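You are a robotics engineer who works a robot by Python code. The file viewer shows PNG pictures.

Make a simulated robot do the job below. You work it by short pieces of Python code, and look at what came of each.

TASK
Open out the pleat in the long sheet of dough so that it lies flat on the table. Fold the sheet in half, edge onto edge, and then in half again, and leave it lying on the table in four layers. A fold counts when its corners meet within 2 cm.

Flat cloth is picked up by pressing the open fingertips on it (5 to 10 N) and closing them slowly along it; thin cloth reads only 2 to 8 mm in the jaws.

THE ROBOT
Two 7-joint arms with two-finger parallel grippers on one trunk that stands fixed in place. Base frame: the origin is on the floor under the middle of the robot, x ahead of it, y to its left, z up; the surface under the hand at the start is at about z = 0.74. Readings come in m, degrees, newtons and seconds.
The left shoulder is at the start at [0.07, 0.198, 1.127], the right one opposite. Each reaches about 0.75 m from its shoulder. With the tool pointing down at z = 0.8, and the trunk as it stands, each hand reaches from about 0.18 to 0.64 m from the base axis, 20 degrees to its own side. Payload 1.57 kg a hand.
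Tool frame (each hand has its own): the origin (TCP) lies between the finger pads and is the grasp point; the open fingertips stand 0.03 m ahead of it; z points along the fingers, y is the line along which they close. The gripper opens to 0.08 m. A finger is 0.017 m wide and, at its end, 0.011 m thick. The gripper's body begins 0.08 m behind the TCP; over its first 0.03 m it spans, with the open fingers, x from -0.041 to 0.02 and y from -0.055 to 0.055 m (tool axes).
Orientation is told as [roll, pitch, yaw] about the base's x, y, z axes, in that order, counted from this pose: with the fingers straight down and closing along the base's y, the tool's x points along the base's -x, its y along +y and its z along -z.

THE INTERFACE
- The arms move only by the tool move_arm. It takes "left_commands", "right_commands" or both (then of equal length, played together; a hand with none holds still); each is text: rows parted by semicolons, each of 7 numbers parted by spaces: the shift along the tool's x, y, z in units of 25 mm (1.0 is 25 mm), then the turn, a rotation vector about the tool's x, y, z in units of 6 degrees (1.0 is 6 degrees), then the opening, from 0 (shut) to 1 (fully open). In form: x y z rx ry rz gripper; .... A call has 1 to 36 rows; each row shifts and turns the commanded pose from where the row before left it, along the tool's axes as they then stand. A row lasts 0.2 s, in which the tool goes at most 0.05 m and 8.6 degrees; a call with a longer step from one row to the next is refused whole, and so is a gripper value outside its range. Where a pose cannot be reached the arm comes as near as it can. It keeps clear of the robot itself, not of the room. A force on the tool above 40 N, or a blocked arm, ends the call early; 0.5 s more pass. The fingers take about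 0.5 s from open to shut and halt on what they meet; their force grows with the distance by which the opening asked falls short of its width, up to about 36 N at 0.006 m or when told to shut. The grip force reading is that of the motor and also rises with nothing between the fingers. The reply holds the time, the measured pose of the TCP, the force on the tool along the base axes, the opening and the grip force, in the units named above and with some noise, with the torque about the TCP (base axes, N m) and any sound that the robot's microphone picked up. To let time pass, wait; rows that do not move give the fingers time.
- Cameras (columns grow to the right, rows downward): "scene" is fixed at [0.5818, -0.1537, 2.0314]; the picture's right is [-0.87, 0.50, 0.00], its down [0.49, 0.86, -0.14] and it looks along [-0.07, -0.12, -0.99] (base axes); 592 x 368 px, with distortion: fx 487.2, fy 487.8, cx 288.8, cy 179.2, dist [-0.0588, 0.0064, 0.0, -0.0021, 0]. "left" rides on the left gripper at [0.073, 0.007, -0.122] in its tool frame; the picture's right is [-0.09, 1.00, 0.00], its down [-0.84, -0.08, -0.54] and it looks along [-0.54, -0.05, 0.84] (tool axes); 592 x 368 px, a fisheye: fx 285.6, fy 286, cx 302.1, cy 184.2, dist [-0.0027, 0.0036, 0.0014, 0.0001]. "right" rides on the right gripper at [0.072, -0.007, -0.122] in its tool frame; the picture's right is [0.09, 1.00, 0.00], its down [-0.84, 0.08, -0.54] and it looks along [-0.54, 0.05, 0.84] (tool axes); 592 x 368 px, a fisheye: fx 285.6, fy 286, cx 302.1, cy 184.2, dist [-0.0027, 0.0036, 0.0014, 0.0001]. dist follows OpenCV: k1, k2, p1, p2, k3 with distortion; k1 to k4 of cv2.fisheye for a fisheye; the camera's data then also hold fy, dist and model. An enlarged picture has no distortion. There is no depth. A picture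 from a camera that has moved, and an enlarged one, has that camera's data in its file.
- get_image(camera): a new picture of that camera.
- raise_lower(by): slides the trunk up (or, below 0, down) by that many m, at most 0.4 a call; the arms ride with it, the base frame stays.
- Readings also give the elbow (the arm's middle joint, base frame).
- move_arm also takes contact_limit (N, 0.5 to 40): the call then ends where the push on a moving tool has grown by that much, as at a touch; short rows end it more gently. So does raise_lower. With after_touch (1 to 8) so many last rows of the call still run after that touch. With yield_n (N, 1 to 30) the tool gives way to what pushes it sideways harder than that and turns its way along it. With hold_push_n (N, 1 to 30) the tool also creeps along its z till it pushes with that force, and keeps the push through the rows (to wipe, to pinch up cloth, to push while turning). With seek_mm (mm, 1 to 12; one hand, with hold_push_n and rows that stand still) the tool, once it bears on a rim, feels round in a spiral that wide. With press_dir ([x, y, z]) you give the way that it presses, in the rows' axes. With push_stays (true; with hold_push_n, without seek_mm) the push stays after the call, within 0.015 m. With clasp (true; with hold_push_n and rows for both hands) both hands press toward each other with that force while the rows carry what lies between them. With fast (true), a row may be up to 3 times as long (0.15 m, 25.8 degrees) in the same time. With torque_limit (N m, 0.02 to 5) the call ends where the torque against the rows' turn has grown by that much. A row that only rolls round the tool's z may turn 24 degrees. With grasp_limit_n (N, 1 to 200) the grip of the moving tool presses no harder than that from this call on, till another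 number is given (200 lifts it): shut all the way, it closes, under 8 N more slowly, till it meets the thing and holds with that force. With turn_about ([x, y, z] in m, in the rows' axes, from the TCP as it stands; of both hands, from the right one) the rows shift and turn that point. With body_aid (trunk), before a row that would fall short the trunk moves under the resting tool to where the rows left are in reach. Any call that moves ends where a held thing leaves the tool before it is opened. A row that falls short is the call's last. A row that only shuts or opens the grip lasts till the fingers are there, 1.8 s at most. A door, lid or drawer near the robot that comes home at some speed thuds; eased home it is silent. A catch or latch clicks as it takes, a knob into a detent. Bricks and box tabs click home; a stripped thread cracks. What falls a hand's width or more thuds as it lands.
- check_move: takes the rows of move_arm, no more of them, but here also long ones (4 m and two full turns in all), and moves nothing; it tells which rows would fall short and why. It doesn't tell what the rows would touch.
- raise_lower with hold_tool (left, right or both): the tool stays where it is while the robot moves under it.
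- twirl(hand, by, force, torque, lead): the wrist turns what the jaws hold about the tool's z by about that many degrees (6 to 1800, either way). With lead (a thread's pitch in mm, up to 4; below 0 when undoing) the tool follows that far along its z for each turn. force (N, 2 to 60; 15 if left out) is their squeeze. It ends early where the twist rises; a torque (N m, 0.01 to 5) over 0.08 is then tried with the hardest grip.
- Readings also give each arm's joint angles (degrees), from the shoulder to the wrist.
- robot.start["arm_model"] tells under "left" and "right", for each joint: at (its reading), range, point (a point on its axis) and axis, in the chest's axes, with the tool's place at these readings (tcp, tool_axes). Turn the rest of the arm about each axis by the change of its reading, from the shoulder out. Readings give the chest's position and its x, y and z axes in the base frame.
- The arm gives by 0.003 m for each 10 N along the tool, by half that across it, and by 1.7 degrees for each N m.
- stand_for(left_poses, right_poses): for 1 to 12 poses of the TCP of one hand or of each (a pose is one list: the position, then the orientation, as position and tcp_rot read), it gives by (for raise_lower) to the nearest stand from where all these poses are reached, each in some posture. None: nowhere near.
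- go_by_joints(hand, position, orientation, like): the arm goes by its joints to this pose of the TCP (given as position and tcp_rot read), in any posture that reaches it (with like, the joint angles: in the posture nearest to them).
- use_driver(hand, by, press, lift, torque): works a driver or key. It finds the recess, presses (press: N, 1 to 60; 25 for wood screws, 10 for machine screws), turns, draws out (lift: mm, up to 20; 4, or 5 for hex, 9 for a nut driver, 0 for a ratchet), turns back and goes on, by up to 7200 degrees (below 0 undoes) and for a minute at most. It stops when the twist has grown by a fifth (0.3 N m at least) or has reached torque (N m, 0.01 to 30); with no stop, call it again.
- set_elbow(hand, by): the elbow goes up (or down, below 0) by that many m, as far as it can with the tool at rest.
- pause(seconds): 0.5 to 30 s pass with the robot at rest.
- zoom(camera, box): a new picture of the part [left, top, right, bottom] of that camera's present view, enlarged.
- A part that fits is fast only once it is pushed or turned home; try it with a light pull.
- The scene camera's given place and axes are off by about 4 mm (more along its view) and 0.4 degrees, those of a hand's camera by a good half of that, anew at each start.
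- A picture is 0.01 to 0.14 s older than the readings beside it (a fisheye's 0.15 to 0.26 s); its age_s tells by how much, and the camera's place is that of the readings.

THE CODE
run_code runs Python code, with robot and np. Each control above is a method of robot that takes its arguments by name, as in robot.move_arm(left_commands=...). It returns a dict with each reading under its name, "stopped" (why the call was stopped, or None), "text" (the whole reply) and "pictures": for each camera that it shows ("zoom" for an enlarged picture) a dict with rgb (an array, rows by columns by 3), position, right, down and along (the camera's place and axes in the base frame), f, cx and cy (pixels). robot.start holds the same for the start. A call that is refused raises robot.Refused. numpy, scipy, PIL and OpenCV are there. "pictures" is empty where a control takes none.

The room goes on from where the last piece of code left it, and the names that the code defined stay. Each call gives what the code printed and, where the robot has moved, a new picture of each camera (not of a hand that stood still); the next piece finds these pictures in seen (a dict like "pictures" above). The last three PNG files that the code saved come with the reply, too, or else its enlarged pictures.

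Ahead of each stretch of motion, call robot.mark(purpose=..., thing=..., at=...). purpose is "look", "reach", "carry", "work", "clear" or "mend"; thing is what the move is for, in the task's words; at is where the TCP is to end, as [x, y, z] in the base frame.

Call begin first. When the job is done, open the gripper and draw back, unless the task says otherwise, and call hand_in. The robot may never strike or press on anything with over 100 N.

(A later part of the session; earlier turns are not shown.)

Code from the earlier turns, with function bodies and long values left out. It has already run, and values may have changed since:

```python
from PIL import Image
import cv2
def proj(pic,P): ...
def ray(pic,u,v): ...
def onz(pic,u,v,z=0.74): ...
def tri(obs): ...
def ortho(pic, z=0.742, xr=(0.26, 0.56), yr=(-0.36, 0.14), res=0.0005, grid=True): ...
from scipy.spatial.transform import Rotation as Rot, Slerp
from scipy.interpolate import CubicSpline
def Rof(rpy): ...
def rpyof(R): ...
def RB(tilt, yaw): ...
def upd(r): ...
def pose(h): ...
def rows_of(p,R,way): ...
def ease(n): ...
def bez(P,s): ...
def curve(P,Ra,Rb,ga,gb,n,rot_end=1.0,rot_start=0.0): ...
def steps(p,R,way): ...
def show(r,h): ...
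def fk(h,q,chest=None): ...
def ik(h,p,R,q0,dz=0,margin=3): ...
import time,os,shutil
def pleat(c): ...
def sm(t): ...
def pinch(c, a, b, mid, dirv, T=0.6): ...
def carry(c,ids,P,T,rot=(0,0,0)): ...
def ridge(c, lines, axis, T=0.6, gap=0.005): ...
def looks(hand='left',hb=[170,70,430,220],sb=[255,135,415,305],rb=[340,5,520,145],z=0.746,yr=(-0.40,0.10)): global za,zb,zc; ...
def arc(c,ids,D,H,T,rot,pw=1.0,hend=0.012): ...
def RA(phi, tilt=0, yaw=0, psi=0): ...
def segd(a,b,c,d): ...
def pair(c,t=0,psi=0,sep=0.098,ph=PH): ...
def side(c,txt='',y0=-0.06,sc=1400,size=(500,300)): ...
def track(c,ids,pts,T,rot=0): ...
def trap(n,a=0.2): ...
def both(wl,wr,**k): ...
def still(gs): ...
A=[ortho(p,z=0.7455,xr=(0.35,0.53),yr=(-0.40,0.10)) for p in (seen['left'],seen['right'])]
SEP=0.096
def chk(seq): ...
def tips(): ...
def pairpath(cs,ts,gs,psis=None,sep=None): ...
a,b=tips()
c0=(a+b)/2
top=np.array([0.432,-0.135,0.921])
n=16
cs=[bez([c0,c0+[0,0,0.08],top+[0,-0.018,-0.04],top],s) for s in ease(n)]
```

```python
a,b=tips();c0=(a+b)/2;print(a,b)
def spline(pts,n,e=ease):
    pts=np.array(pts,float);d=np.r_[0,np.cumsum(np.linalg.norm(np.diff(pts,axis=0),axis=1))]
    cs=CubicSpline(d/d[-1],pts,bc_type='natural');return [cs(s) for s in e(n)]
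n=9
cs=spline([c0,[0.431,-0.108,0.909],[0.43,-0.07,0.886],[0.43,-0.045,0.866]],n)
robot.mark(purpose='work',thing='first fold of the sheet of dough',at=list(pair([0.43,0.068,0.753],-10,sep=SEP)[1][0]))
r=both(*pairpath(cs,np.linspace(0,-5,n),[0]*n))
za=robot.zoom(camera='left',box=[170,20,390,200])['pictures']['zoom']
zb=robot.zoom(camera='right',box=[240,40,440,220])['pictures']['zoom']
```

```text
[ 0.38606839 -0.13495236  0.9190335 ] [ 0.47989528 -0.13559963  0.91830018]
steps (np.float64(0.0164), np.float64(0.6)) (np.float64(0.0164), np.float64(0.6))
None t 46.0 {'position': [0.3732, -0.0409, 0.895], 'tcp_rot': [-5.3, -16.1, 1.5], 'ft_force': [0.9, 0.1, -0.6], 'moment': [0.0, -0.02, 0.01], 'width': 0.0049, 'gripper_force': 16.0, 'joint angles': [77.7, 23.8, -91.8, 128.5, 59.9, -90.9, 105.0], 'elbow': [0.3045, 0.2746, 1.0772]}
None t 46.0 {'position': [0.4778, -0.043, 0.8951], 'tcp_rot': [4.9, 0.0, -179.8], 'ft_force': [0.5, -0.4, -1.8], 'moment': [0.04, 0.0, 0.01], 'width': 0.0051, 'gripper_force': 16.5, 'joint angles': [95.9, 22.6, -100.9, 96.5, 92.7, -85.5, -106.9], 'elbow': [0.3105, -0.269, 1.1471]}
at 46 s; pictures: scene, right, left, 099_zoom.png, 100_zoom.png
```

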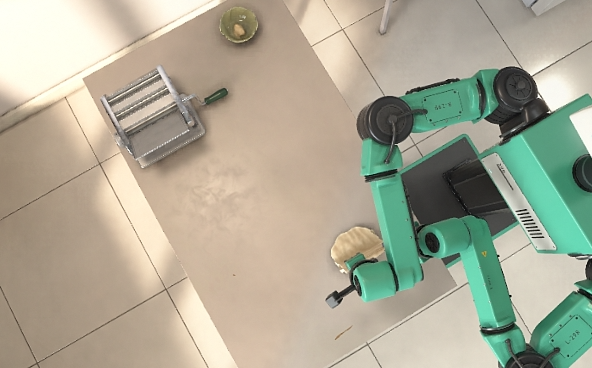

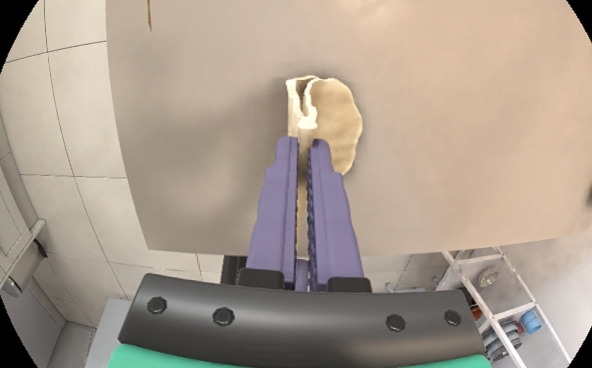

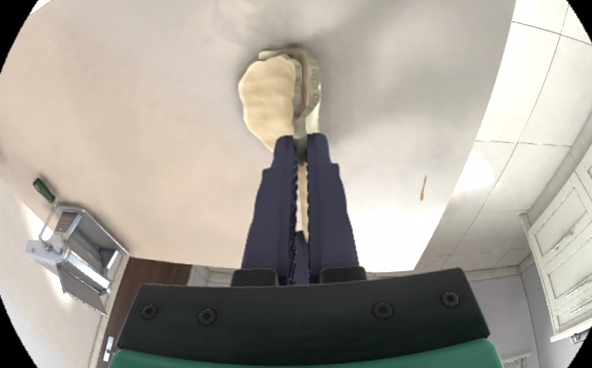

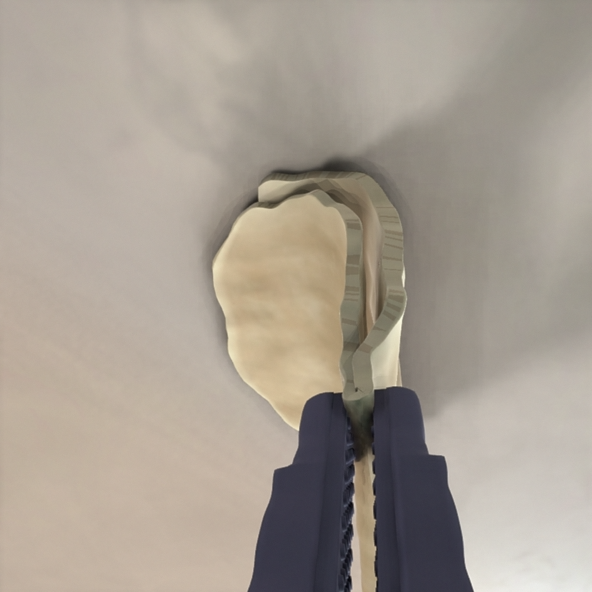

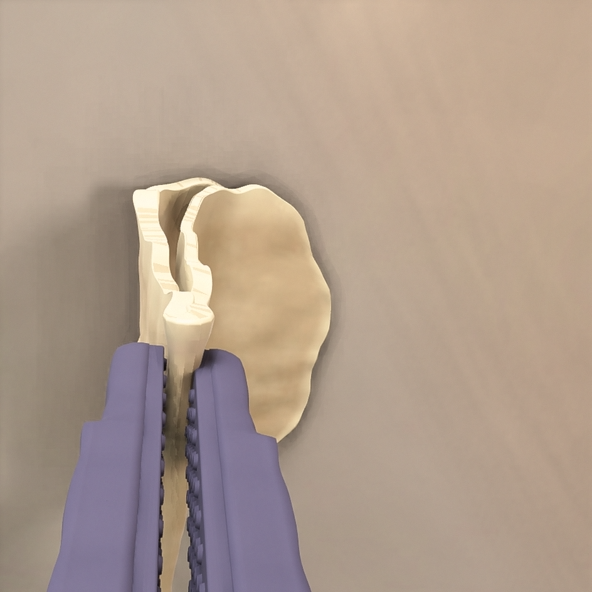

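```python
zc=robot.zoom(camera='scene',box=[315,210,405,285])['pictures']['zoom']
A=[ortho(p,z=0.747,xr=(0.34,0.52),yr=(-0.14,0.02),res=0.0004) for p in (za,zb,zc)]
Image.fromarray(np.hstack(A)).save('o.png')
print(onz(za,260,184,0.746),onz(za,258,199,0.746))
```

```text
[ 0.36658941 -0.08867797  0.746     ] [ 0.37204113 -0.09063686  0.746     ]
at 46 s; pictures: o.png
```

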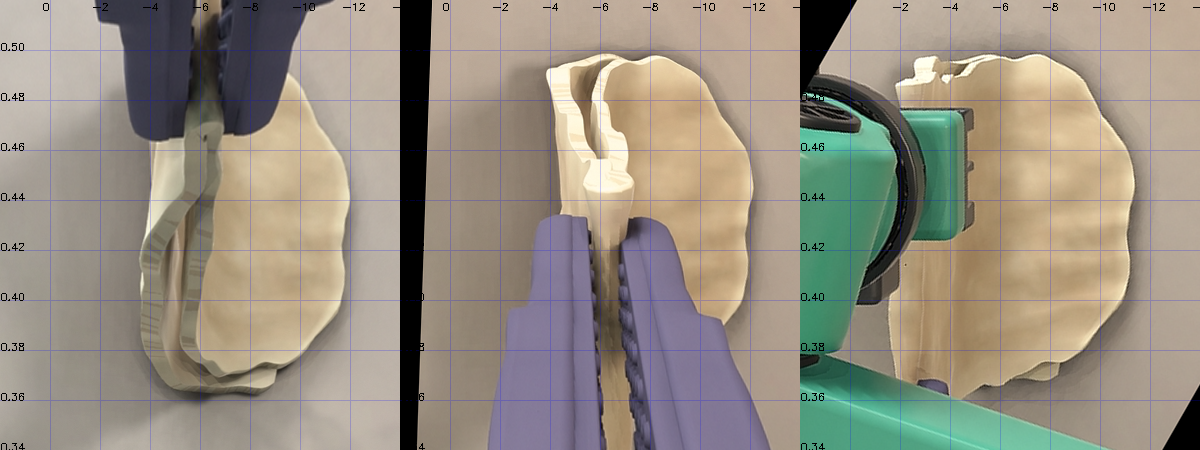

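```python
a,b=tips();c0=(a+b)/2
n=9
cs=spline([c0,[0.43,-0.01,0.855],[0.43,0.025,0.832],[0.43,0.042,0.812]],n)
r=both(*pairpath(cs,np.linspace(-5,-8,n),[0]*n))
def look3(z=0.749,xr=(0.34,0.52),yr=(-0.14,0.10),sb=[315,210,425,330]):
    global za,zb,zc
    za=robot.zoom(camera='left',box=[110,40,400,260])['pictures']['zoom']
    zb=robot.zoom(camera='right',box=[220,50,510,290])['pictures']['zoom']
    zc=robot.zoom(camera='scene',box=sb)['pictures']['zoom']
    A=[ortho(p,z=z,xr=xr,yr=yr,res=0.0004) for p in (za,zb,zc)]
    Image.fromarray(za['rgb']).save('a.png');Image.fromarray(zb['rgb']).save('b.png')
    Image.fromarray(np.vstack([np.hstack(A[:2]),np.hstack([A[2],A[2]*0])])).save('o.png')
look3()
```

```text
steps (np.float64(0.0162), np.float64(0.4)) (np.float64(0.0162), np.float64(0.4))
None t 48.8 {'position': [0.3734, 0.0467, 0.8391], 'tcp_rot': [-8.4, -15.9, 2.4], 'ft_force': [0.6, -0.6, 0.0], 'moment': [0.07, -0.02, -0.01], 'width': 0.0049, 'gripper_force': 15.9, 'joint angles': [69.3, 46.8, -97.8, 137.7, 46.5, -79.0, 96.5], 'elbow': [0.2478, 0.3602, 1.0563]}
None t 48.8 {'position': [0.479, 0.048, 0.8422], 'tcp_rot': [7.9, 0.0, -179.9], 'ft_force': [-0.9, 0.3, -1.1], 'moment': [0.0, 0.04, 0.0], 'width': 0.0051, 'gripper_force': 15.8, 'joint angles': [88.4, -0.5, -103.9, 74.3, 89.8, -83.9, -105.0], 'elbow': [0.3176, -0.1656, 1.1175]}
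at 49 s; pictures: scene, right, left, a.png, b.png, o.png
```

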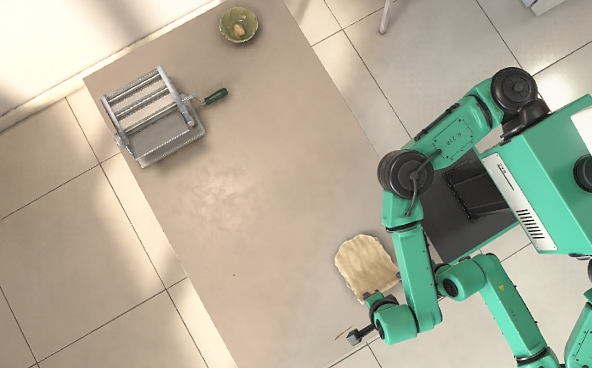

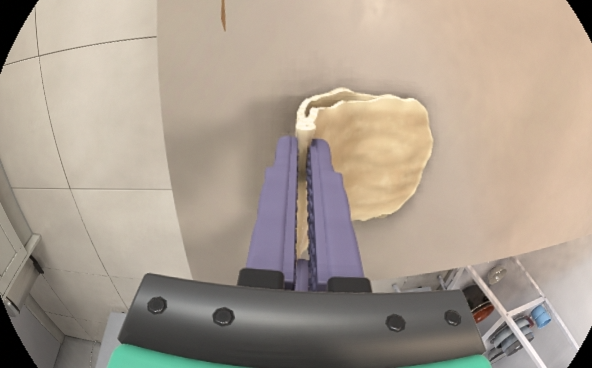

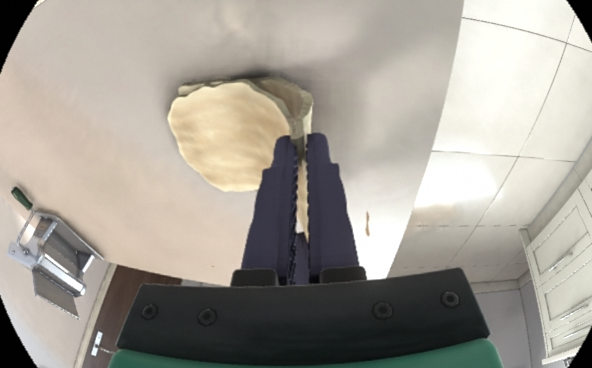

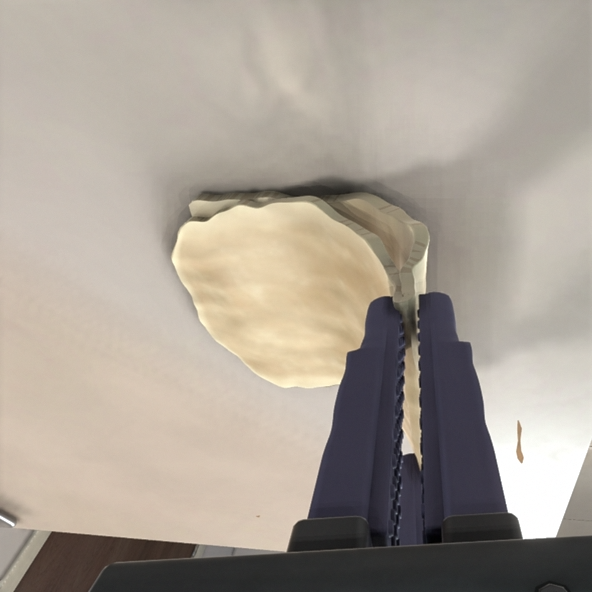

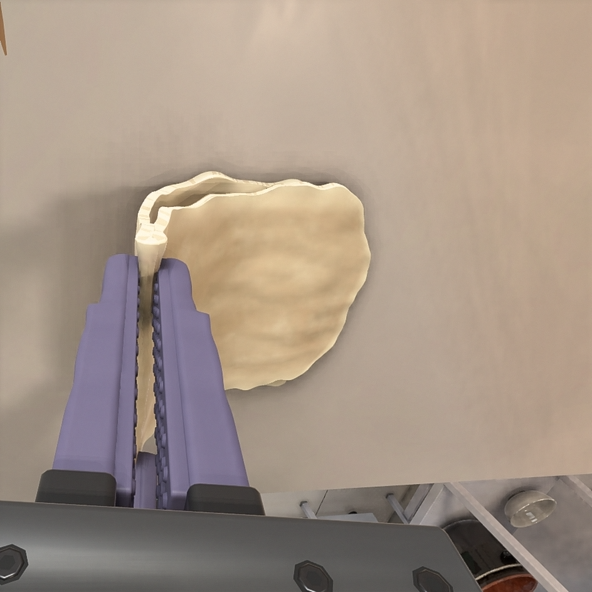

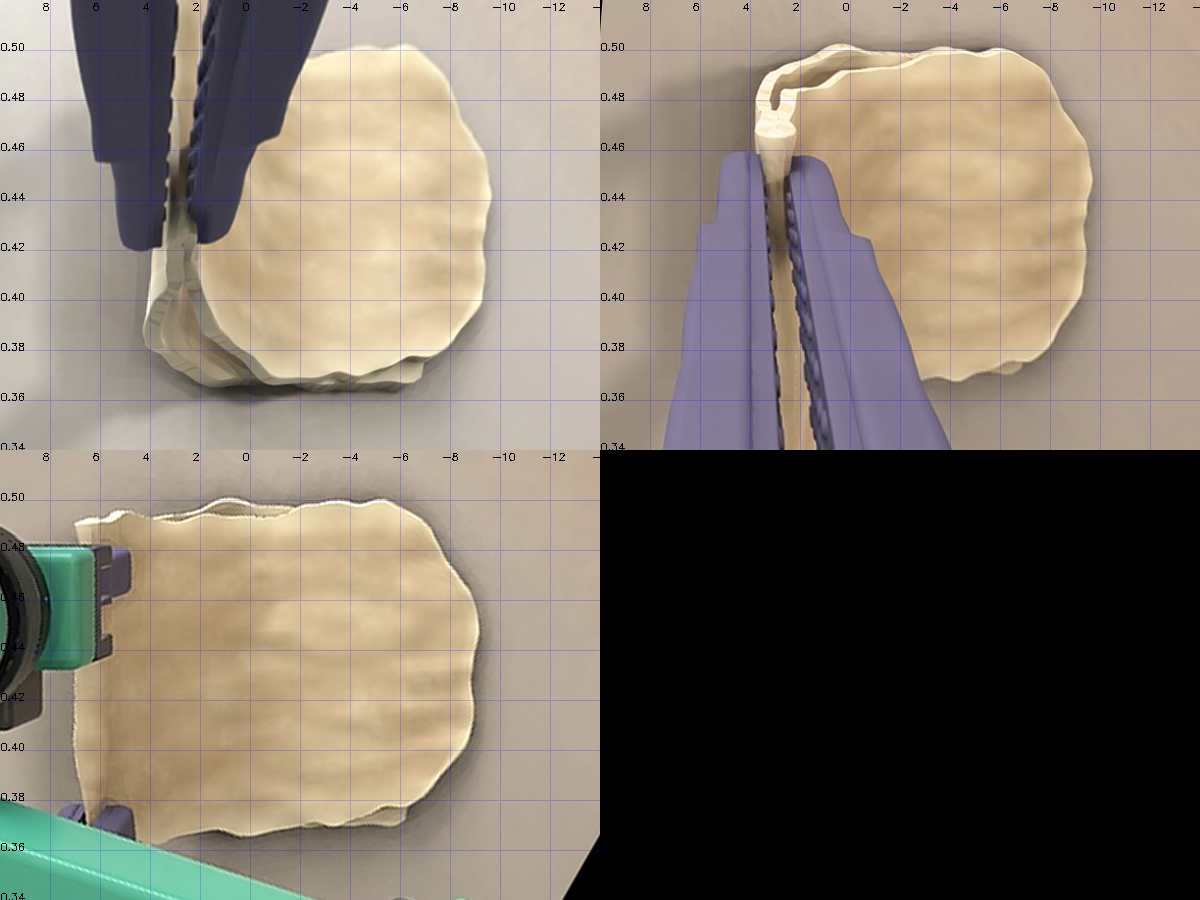

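```python
a,b=tips();c0=(a+b)/2
n=8
cs=spline([c0,[0.43,0.049,0.793],[0.43,0.060,0.779],[0.43,0.076,0.775]],n)
r=both(*pairpath(cs,np.linspace(-8,-8,n),[0]*n))
look3(z=0.747,yr=(-0.12,0.12))
```

```text
steps (np.float64(0.0094), np.float64(0.1)) (np.float64(0.0094), np.float64(0.1))
None t 50.9 {'position': [0.3731, 0.0788, 0.8034], 'tcp_rot': [-8.4, -15.8, 2.4], 'ft_force': [0.5, -0.1, -0.9], 'moment': [0.0, -0.01, -0.02], 'width': 0.0049, 'gripper_force': 16.2, 'joint angles': [64.6, 53.7, -101.2, 136.5, 39.7, -72.2, 92.5], 'elbow': [0.2216, 0.3826, 1.0538]}
None t 50.9 {'position': [0.4768, 0.0803, 0.806], 'tcp_rot': [8.0, 0.0, -179.9], 'ft_force': [-0.5, -0.6, -0.5], 'moment': [0.04, 0.04, 0.01], 'width': 0.0051, 'gripper_force': 16.2, 'joint angles': [82.2, -10.3, -105.5, 60.6, 87.4, -81.5, -107.6], 'elbow': [0.308, -0.1243, 1.0882]}
at 51 s; pictures: scene, right, left, a.png, b.png, o.png
```

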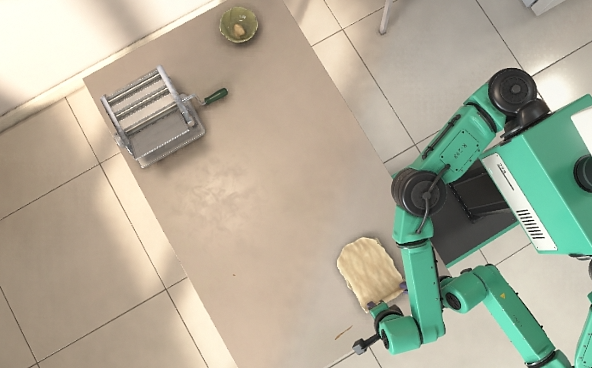

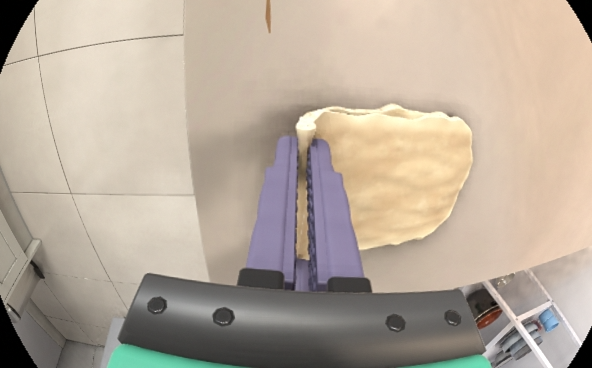

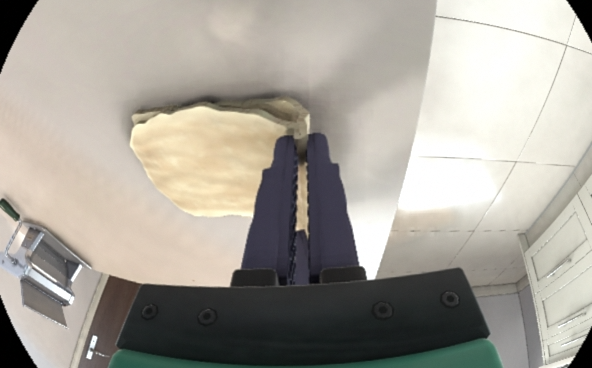

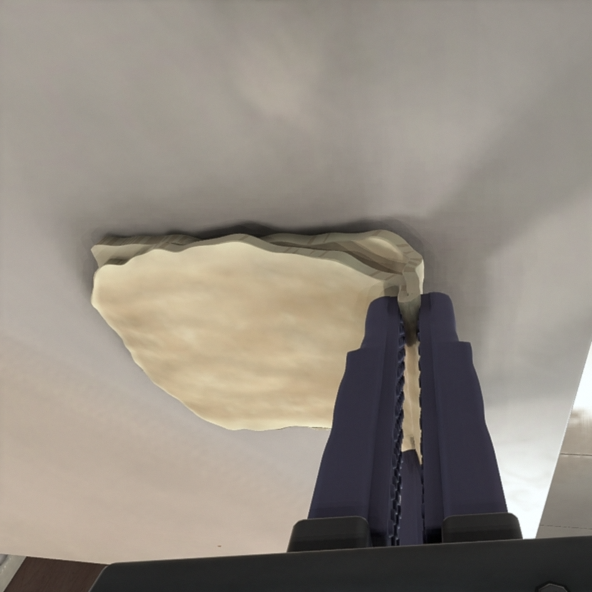

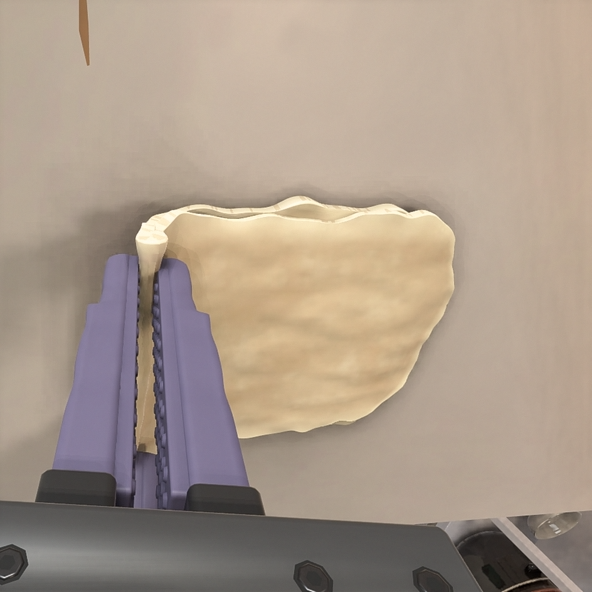

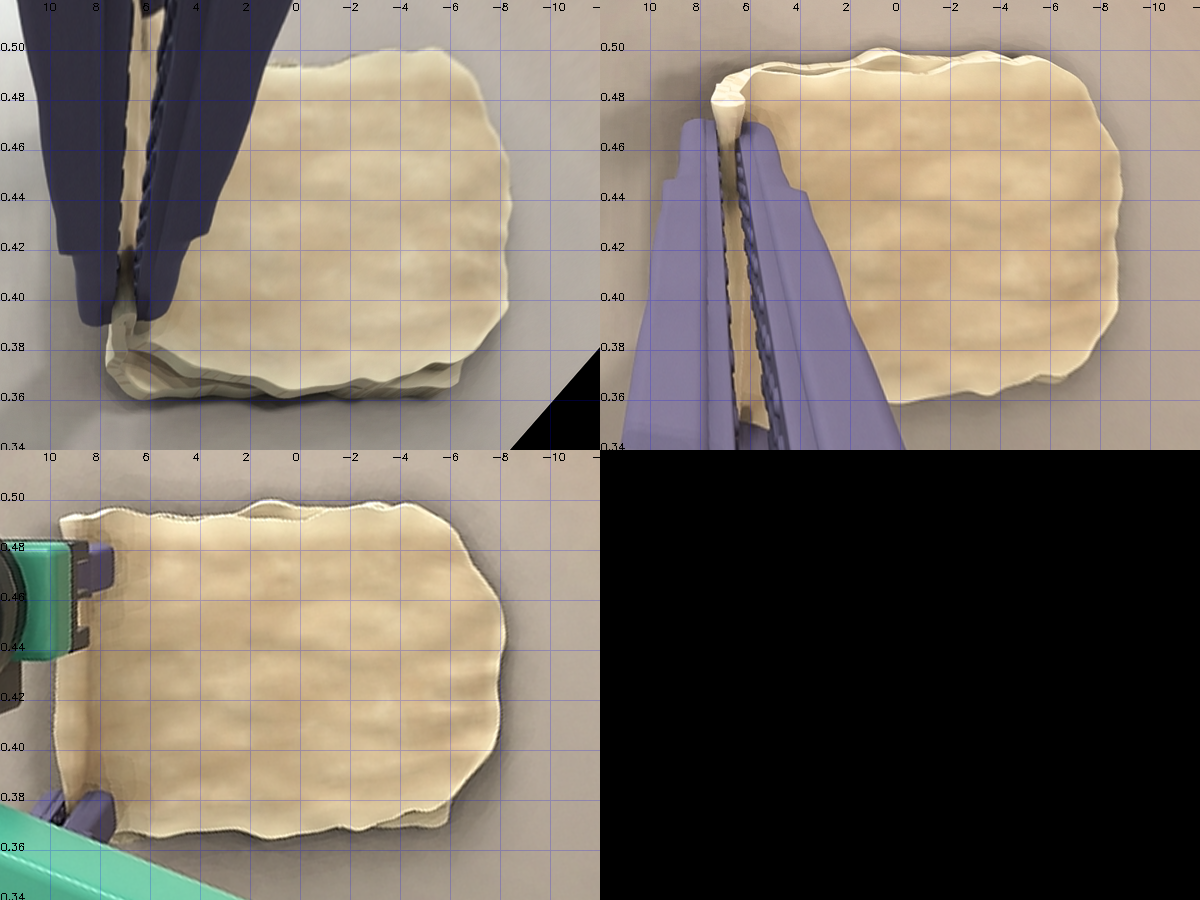

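```python
a,b=tips();c0=(a+b)/2;print(a,b)
n=6
cs=spline([c0,[0.43,0.083,0.772],[0.43,0.090,0.766]],n)
robot.mark(purpose='work',thing='first fold of the sheet of dough',at=list(pair([0.43,0.09,0.753],-8,sep=SEP)[1][0]))
r=both(*pairpath(cs,np.linspace(-8,-8,n),[0]*n))
look3(z=0.747,yr=(-0.12,0.12))
```

```text
[0.38135721 0.07475974 0.77484313] [0.47680729 0.07612481 0.77629196]
steps (np.float64(0.0039), np.float64(0.1)) (np.float64(0.0039), np.float64(0.1))
None t 52.8 {'position': [0.3743, 0.0933, 0.7953], 'tcp_rot': [-8.4, -15.9, 2.4], 'ft_force': [0.7, -0.8, -1.0], 'moment': [0.04, -0.01, 0.0], 'width': 0.005, 'gripper_force': 16.6, 'joint angles': [63.5, 56.7, -101.7, 136.2, 38.4, -69.7, 90.5], 'elbow': [0.2128, 0.3929, 1.0546]}
None t 52.8 {'position': [0.4777, 0.0928, 0.7938], 'tcp_rot': [8.2, 0.0, 179.5], 'ft_force': [-0.2, -0.4, -0.4], 'moment': [0.05, 0.02, -0.01], 'width': 0.0051, 'gripper_force': 16.5, 'joint angles': [79.6, -15.9, -105.8, 51.6, 87.1, -81.2, -110.0], 'elbow': [0.2969, -0.1025, 1.0787]}
at 53 s; pictures: scene, right, left, a.png, b.png, o.png
```

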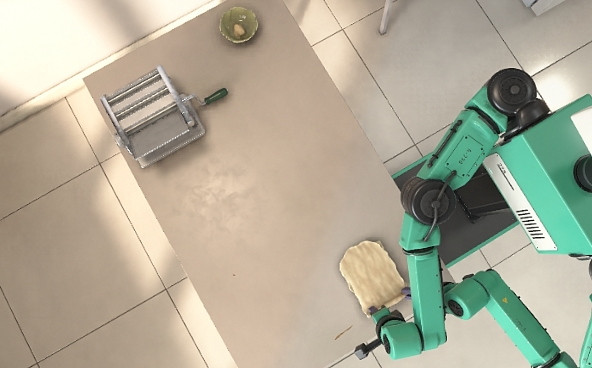

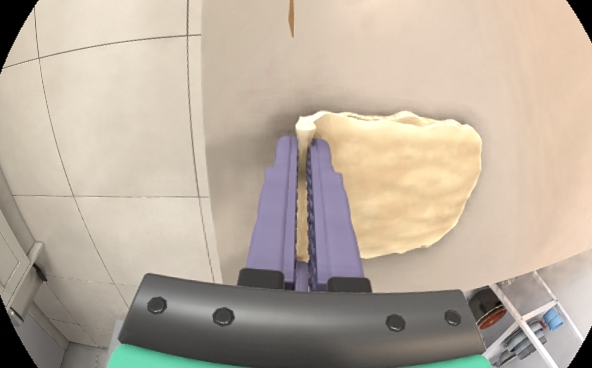

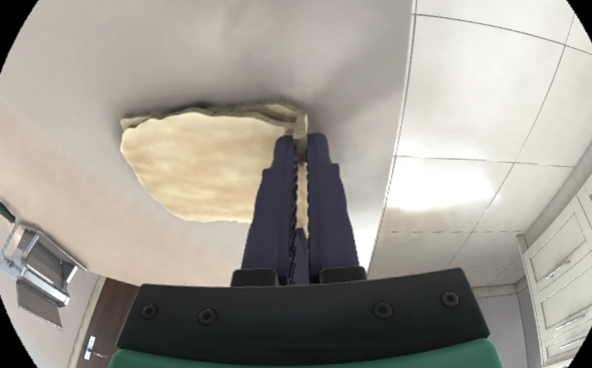

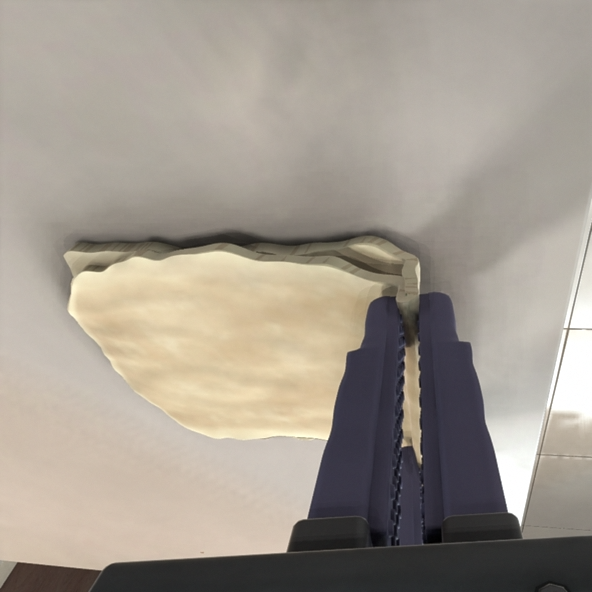

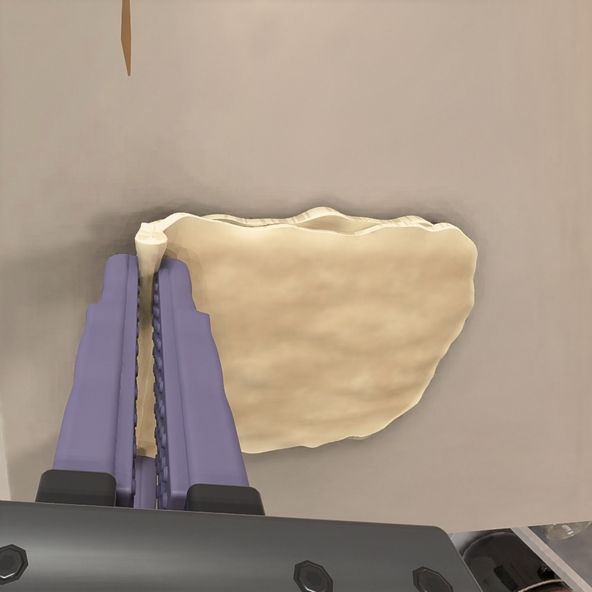

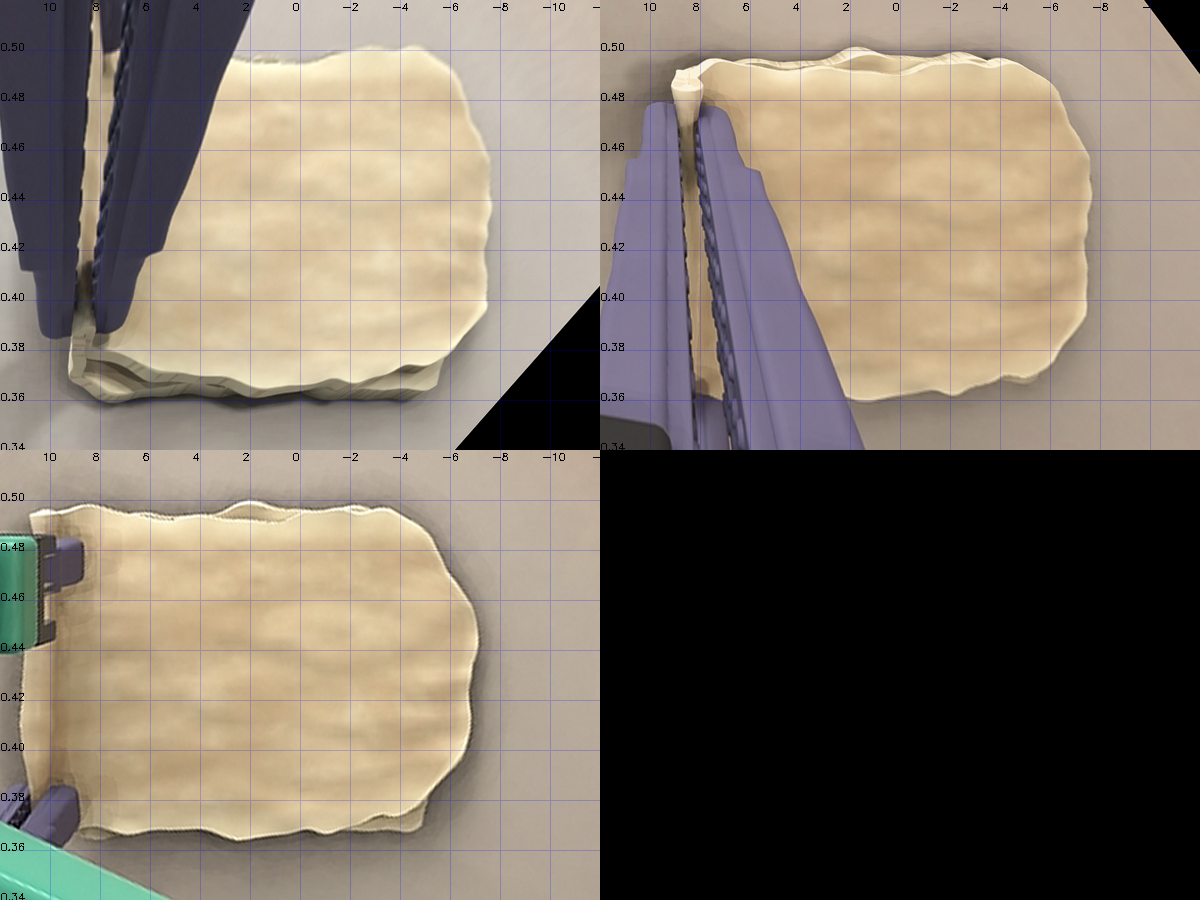

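```python
class Strip:
    def __init__(s,Lb=0.011,mu=0.45,mus=1.2,ky=90.,cre=0.8,dL=0.0,nl=28,h=0.006):
        s.h=h;s.nl=nl;s.mu=mu;s.mus=mus;s.B=9.81*Lb**3;s.ky=ky;s.t=0.004;s.dt=2.5e-4
        s.L=np.full((2,nl),h);s.L[0]*=0.165/(nl*h);s.L[1]*=(0.165+dL)/(nl*h)   # 0:P (+y side), 1:M
        s.tp=np.zeros((2,nl))
        for d,a in ((0.012,0.5),(0.018,0.4),(0.024,-0.15),(0.048,-0.4),(0.054,-0.6),(0.06,-0.3),(0.10,0.2),(0.13,0.1)):
            s.tp[0,int(round(d/h))]+=a*cre
        s.x=np.zeros((2,nl+1),complex);s.v=np.zeros((2,nl+1),complex);s.br=np.zeros((2,nl+1))
    def hang(s,p):
        for k,sg in ((0,1),(1,-1)): s.x[k]=p+sg*0.002-1j*np.r_[0,np.cumsum(s.L[k])]
    def run(s,T,f):
        N=int(T/s.dt);m=s.h;dt=s.dt;k=80/s.h;ar=np.arange(s.nl+1)
        for it in range(N):
            if it%20==0: p0,t0=f(it/N);p1,t1=f(min(1,(it+20)/N))
            u=(it%20+1)/20;p=p0+(p1-p0)*u;tl=np.radians(t0+(t1-t0)*u);dn=-1j*np.exp(1j*tl)
            x,v=s.x,s.v;e=x[:,1:]-x[:,:-1];l=abs(e);d=e/l;ev=((v[:,1:]-v[:,:-1])*d.conj())
            F=np.zeros_like(x);ft=(k*(l-s.L)+1.0*ev.real)*d
            th=np.angle(d/np.c_[np.full(2,dn),d[:,:-1]]);el=th-s.tp;ly=s.ky*s.h;c=np.clip(el,-ly,ly);s.tp+=(el-c)*0.02
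            om=ev.imag/l;M=s.B/s.h*((th-s.tp)+0.004*(om-np.c_[np.zeros(2),om[:,:-1]]))
            q=(M-np.c_[M[:,1:],np.zeros(2)])/l*1j*d+ft
            F[:,:-1]+=q;F[:,1:]-=q
            for a,b,sg in ((0,1,1),(1,0,-1)):
                if it%20==0:
                    mid=(x[b,1:]+x[b,:-1])/2
                    if a==0: J=[None,None]
                    J[a]=abs(x[a][:,None]-mid[None]).argmin(1)
                j=J[a];r=(x[a]-x[b,j])*d[b,j].conj();w=r.real/l[b,j];ok=(w>-0.3)&(w<1.3)&~((j==s.nl-1)&(w>1.0));w=np.clip(w,0,1)
                pen=s.t-sg*r.imag;rv=(v[a]-v[b,j]*(1-w)-v[b,j+1]*w)*d[b,j].conj()
                fn=np.where(ok&(pen>0)&(pen<0.007),np.maximum(1500*pen-0.8*sg*rv.imag,0),0)
                s.br[a]=np.clip(s.br[a]+1500*rv.real*dt,-s.mus*fn,s.mus*fn)
                g=(1j*sg*fn-np.clip(s.br[a]+0.8*rv.real,-s.mus*fn,s.mus*fn))*d[b,j];F[a]+=g
                np.add.at(F[b],j,-g*(1-w));np.add.at(F[b],j+1,-g*w)
            v+=dt*(F/m-9.81j);v*=1-3*dt
            dv=np.maximum((0.002-x.imag)/dt-v.imag,0);vx=v.real;vx=np.sign(vx)*np.maximum(abs(vx)-s.mu*dv,0);v[:]=vx+1j*(v.imag+dv)
            v[:,0]=(p+np.array([1,-1])*0.002*np.exp(1j*tl)-x[:,0])/dt
            x+=dt*v
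        s.p=p;s.tl=np.degrees(tl)
    def go(s,pts,T,tl):
        pts=np.array([s.p]+[a+1j*(b-0.742) for a,b in pts]);d=np.r_[0,np.cumsum(abs(np.diff(pts)))];cs=CubicSpline(d/d[-1],pts,bc_type='natural');t0=s.tl
        s.run(T,lambda t:(complex(cs(sm(t))),t0+(tl-t0)*t))
    def off(s): return round(1000*(s.x[0,-1].real-s.x[1,-1].real),1)
    def draw(s,txt='',sc=1200):
        im=np.full((240,330,3),110,np.uint8)
        for k,col in ((0,(255,255,0)),(1,(255,255,255))):
            P=np.c_[(s.x[k].real+0.16)*sc,232-s.x[k].imag*sc];cv2.polylines(im,[(P*16).astype(np.int32)],False,col,2,cv2.LINE_AA,4)
        cv2.putText(im,txt+' off %.1f P %.3f'%(s.off(),s.x[0,-1].real),(3,12),0,.4,(255,255,255),1);return im
def newstrip(**k):
    s=Strip(**k);p=-0.135+0.177j;s.hang(p);s.run(0.8,lambda t:(p,0));return s
t0=time.time();ims=[]
for kw in (dict(),dict(dL=0.004,Lb=0.014)):
    s=newstrip(**kw);row=[s.draw()]
    s.go([(-0.108,0.909),(-0.07,0.886),(-0.045,0.866)],1.6,-5);row.append(s.draw())
    s.go([(-0.01,0.855),(0.025,0.832),(0.042,0.812)],1.6,-8);row.append(s.draw())
    s.go([(0.049,0.793),(0.06,0.779),(0.076,0.775)],1.4,-8);row.append(s.draw())
    ims.append(np.hstack(row))
print(time.time()-t0)
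Image.fromarray(np.vstack(ims)).save('sim2.png')
```

```text
25.68536400794983
at 53 s; pictures: sim2.png
```

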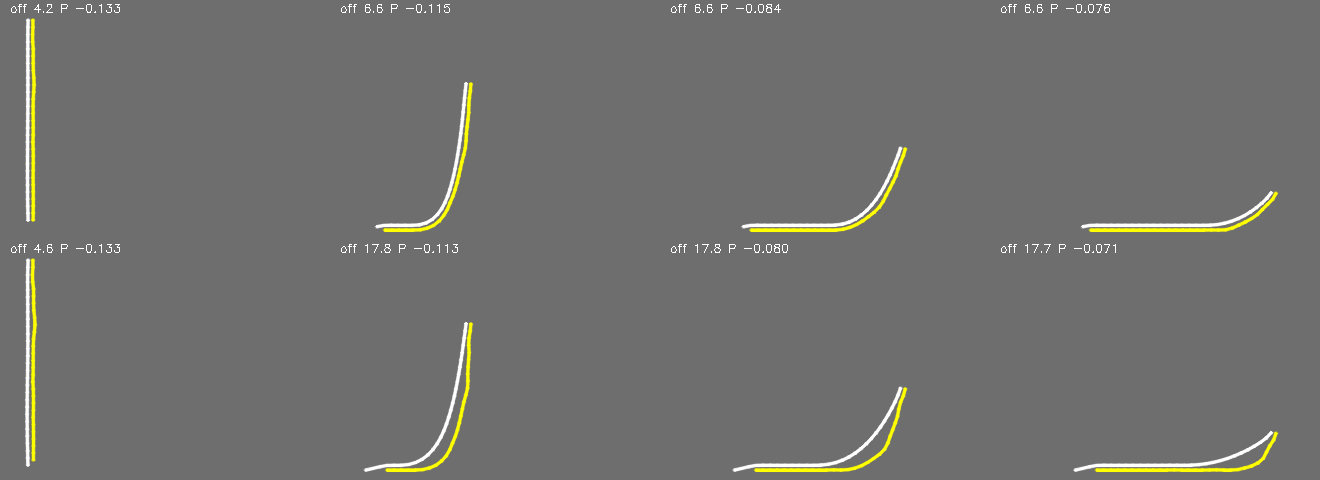

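```python
t0=time.time();ims=[];cal={}
for nm,kw in (('a',dict(dL=0.005,Lb=0.014,mu=0.3,mus=0.7,cre=1.6,ky=200)),('b',dict(dL=0.004,Lb=0.018,mu=0.35,mus=0.8,cre=1.3,ky=100)),('c',dict(dL=0.007,Lb=0.011,mu=0.3,mus=0.6,cre=1.6,ky=200))):
    s=newstrip(**kw);row=[s.draw(nm)];cal[nm]=[copy.deepcopy(s)]
    s.go([(-0.108,0.909),(-0.07,0.886),(-0.045,0.866)],1.6,-5);row.append(s.draw())
    s.go([(-0.01,0.855),(0.025,0.832),(0.042,0.812)],1.6,-8);row.append(s.draw())
    s.go([(0.049,0.793),(0.06,0.779),(0.076,0.775)],1.4,-8);s.go([(0.089,0.766)],0.7,-8);row.append(s.draw());cal[nm].append(s)
    ims.append(np.hstack(row))
print(time.time()-t0)
Image.fromarray(np.vstack(ims)).save('sim2.png')
```

```text
41.12598419189453
at 53 s; pictures: sim2.png
```

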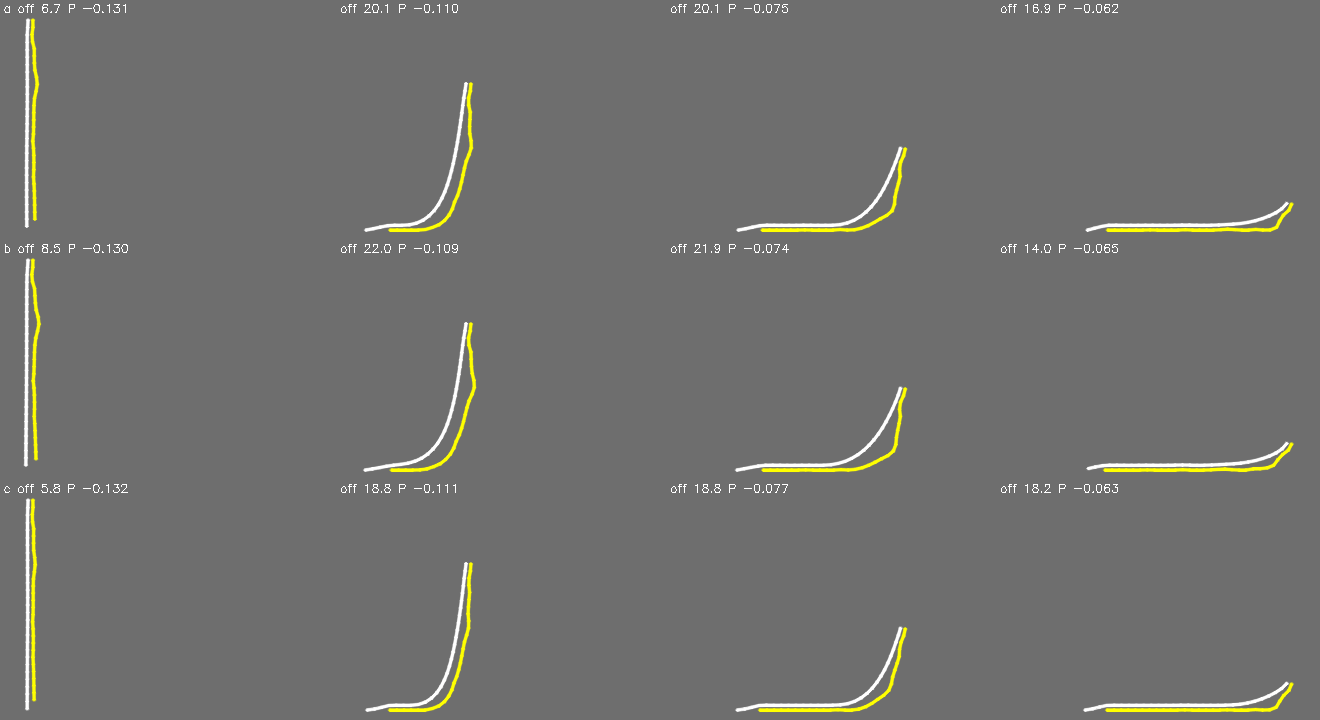

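```python
t0=time.time();ims=[]
for nm in ('a','b'):
    s0=copy.deepcopy(cal[nm][1]);s0.go([(0.02,0.82),(-0.06,0.895),(-0.115,0.921)],1.6,-30);s0.run(0.5,lambda t:(s0.p,-30));cal[nm].append(s0)
    row=[s0.draw(nm)]
    for txt,pts in (('sl.6',[(-0.088,0.909),(-0.05,0.886),(-0.035,0.874)]),('sl1',[(-0.105,0.911),(-0.08,0.886),(-0.05,0.866)]),('steep',[(-0.112,0.909),(-0.10,0.893),(-0.06,0.866)])):
        s=copy.deepcopy(s0);s.go(pts,1.3,-30);row.append(s.draw(txt))
    ims.append(np.hstack(row))
print(time.time()-t0)
Image.fromarray(np.vstack(ims)).save('sim2.png')
```

```text
21.77595043182373
at 53 s; pictures: sim2.png
```

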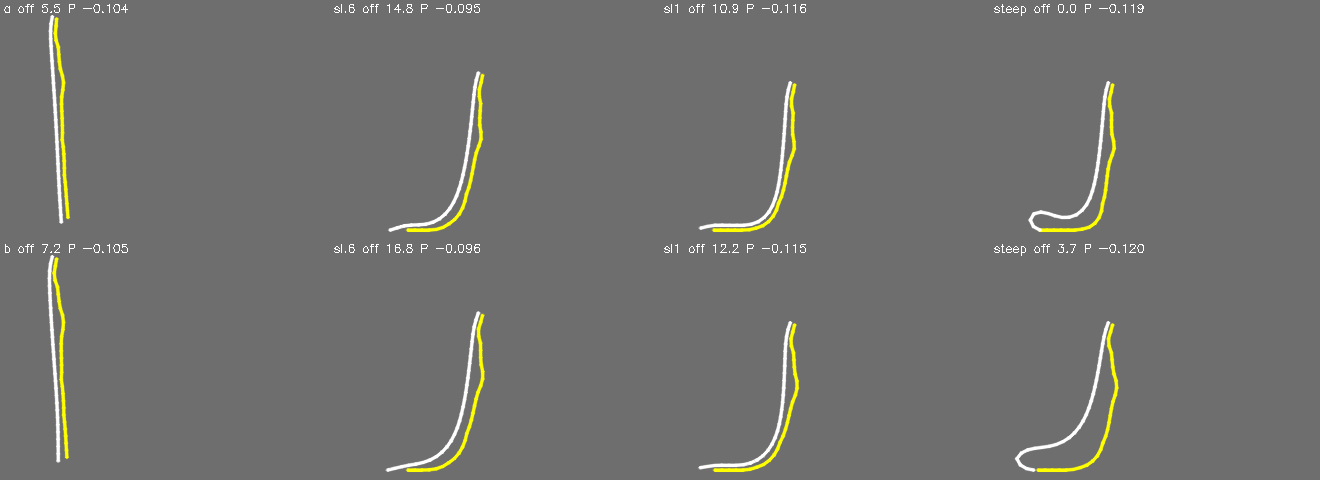

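```python
a,b=tips();c0=(a+b)/2
n=18
top=[0.43,-0.108,0.920]
cs=spline([c0,[0.43,0.035,0.82],[0.43,-0.03,0.885],[0.43,-0.075,0.917],top],n)
robot.mark(purpose='mend',thing='first fold of the sheet of dough',at=list(pair(top,-30,sep=SEP)[1][0]))
r=both(*pairpath(cs,-8-22*ease(n)**2,[0]*n))
za=robot.zoom(camera='left',box=[250,10,490,200])['pictures']['zoom']
zb=robot.zoom(camera='right',box=[120,20,360,200])['pictures']['zoom']
zc=robot.zoom(camera='scene',box=[290,190,400,290])['pictures']['zoom']
```

```text
steps (np.float64(0.0189), np.float64(2.2)) (np.float64(0.0188), np.float64(2.2))
None t 56.9 {'position': [0.373, -0.0948, 0.9437], 'tcp_rot': [-30.7, -13.4, 8.1], 'ft_force': [0.9, -0.2, -1.8], 'moment': [0.07, 0.01, 0.06], 'width': 0.005, 'gripper_force': 16.3, 'joint angles': [73.3, 29.4, -83.9, 132.8, 55.4, -73.0, 107.8], 'elbow': [0.2915, 0.2959, 1.0626]}
None t 56.9 {'position': [0.4793, -0.0945, 0.9457], 'tcp_rot': [29.9, -0.1, -179.7], 'ft_force': [-1.1, -0.6, -1.0], 'moment': [0.08, 0.05, -0.02], 'width': 0.005, 'gripper_force': 15.7, 'joint angles': [106.6, 13.2, -109.8, 90.7, 97.4, -103.1, -107.6], 'elbow': [0.3099, -0.23, 1.1905]}
at 58 s; pictures: scene, right, left, 123_zoom.png, 124_zoom.png, 125_zoom.png
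```

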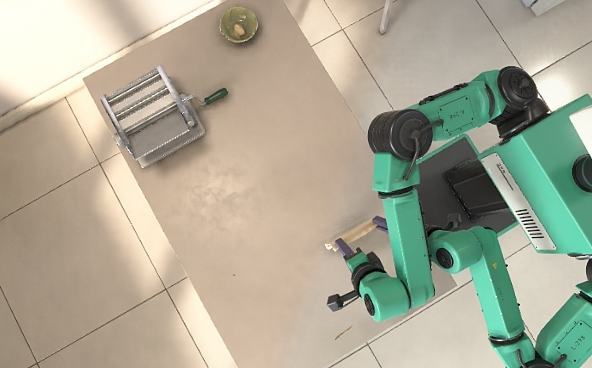

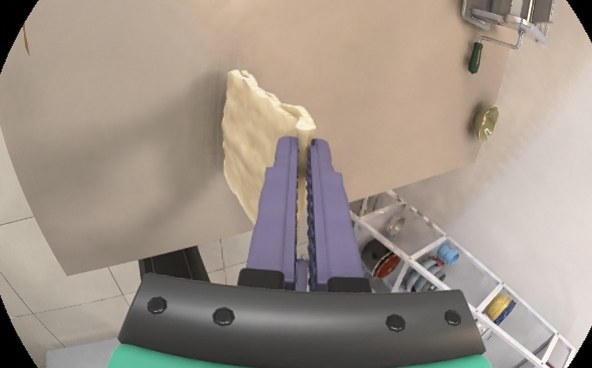

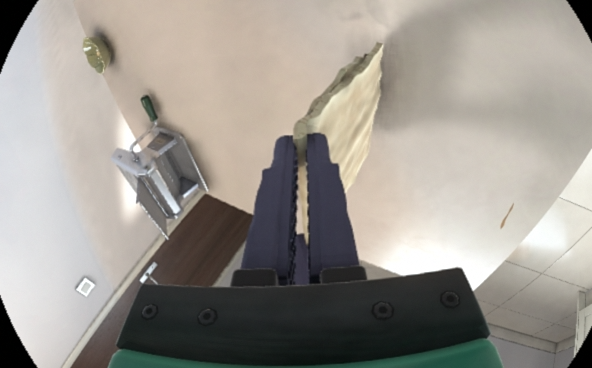

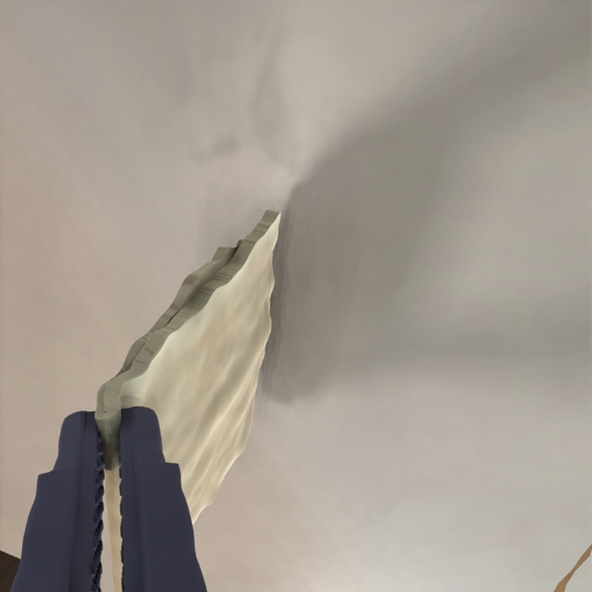

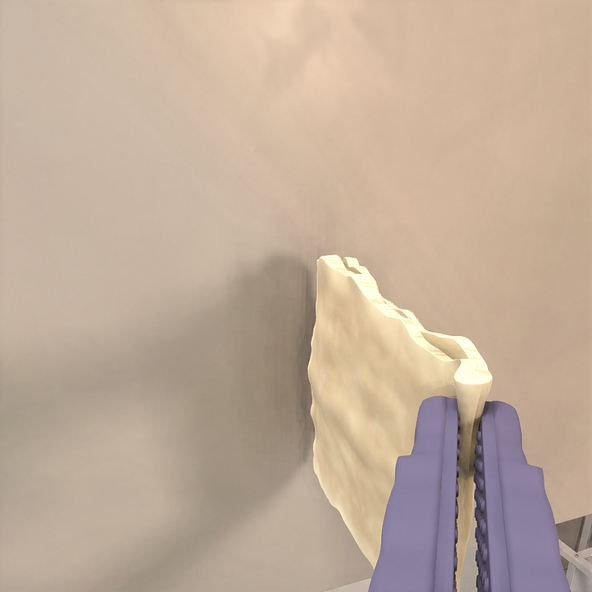

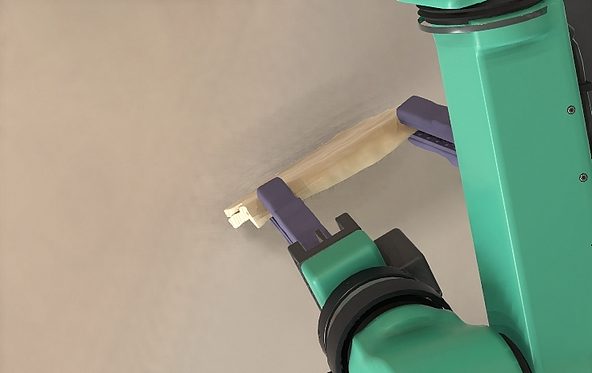

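```python
print(tri([(za,280,212),(zb,315,472)]))
a,b=tips();c0=(a+b)/2;print(a,b)
n=8
cs=spline([c0,[0.43,-0.094,0.907],[0.43,-0.07,0.886],[0.43,-0.042,0.864]],n)
robot.mark(purpose='mend',thing='first fold of the sheet of dough',at=list(pair([0.43,0.065,0.753],-15,sep=SEP)[1][0]))
r=both(*pairpath(cs,np.linspace(-30,-28,n),[0]*n))
za=robot.zoom(camera='left',box=[230,10,430,190])['pictures']['zoom']
zb=robot.zoom(camera='right',box=[180,40,380,220])['pictures']['zoom']
zc=robot.zoom(camera='scene',box=[315,210,405,285])['pictures']['zoom']
Image.fromarray(za['rgb']).save('a.png');Image.fromarray(zb['rgb']).save('b.png')
Image.fromarray(np.hstack([ortho(p,z=0.747,xr=(0.34,0.52),yr=(-0.14,0.02),res=0.0004) for p in (za,zb,zc)])).save('o.png')
```

```text
(array([ 0.3698618 , -0.10297867,  0.76295484]), [array([1.1, 0. ]), array([ 0.8, -0. ])])
[ 0.38107651 -0.10912117  0.91860669] [ 0.47933291 -0.10945466  0.91969314]
steps (np.float64(0.0146), np.float64(0.5)) (np.float64(0.0146), np.float64(0.3))
None t 61.3 {'position': [0.3745, -0.0272, 0.8908], 'tcp_rot': [-29.2, -14.2, 7.6], 'ft_force': [-0.1, -0.1, -1.6], 'moment': [0.09, 0.02, 0.0], 'width': 0.005, 'gripper_force': 15.7, 'joint angles': [67.1, 45.5, -89.6, 139.0, 48.0, -65.4, 101.0], 'elbow': [0.2525, 0.3585, 1.0516]}
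None t 61.3 {'position': [0.479, -0.0261, 0.8906], 'tcp_rot': [28.6, 0.1, 179.9], 'ft_force': [-0.3, 0.3, -1.2], 'moment': [0.07, 0.01, -0.01], 'width': 0.005, 'gripper_force': 16.2, 'joint angles': [98.0, -0.9, -110.9, 76.6, 95.4, -99.1, -105.2], 'elbow': [0.319, -0.1669, 1.154]}
at 61 s; pictures: scene, right, left, a.png, b.png, o.png
```

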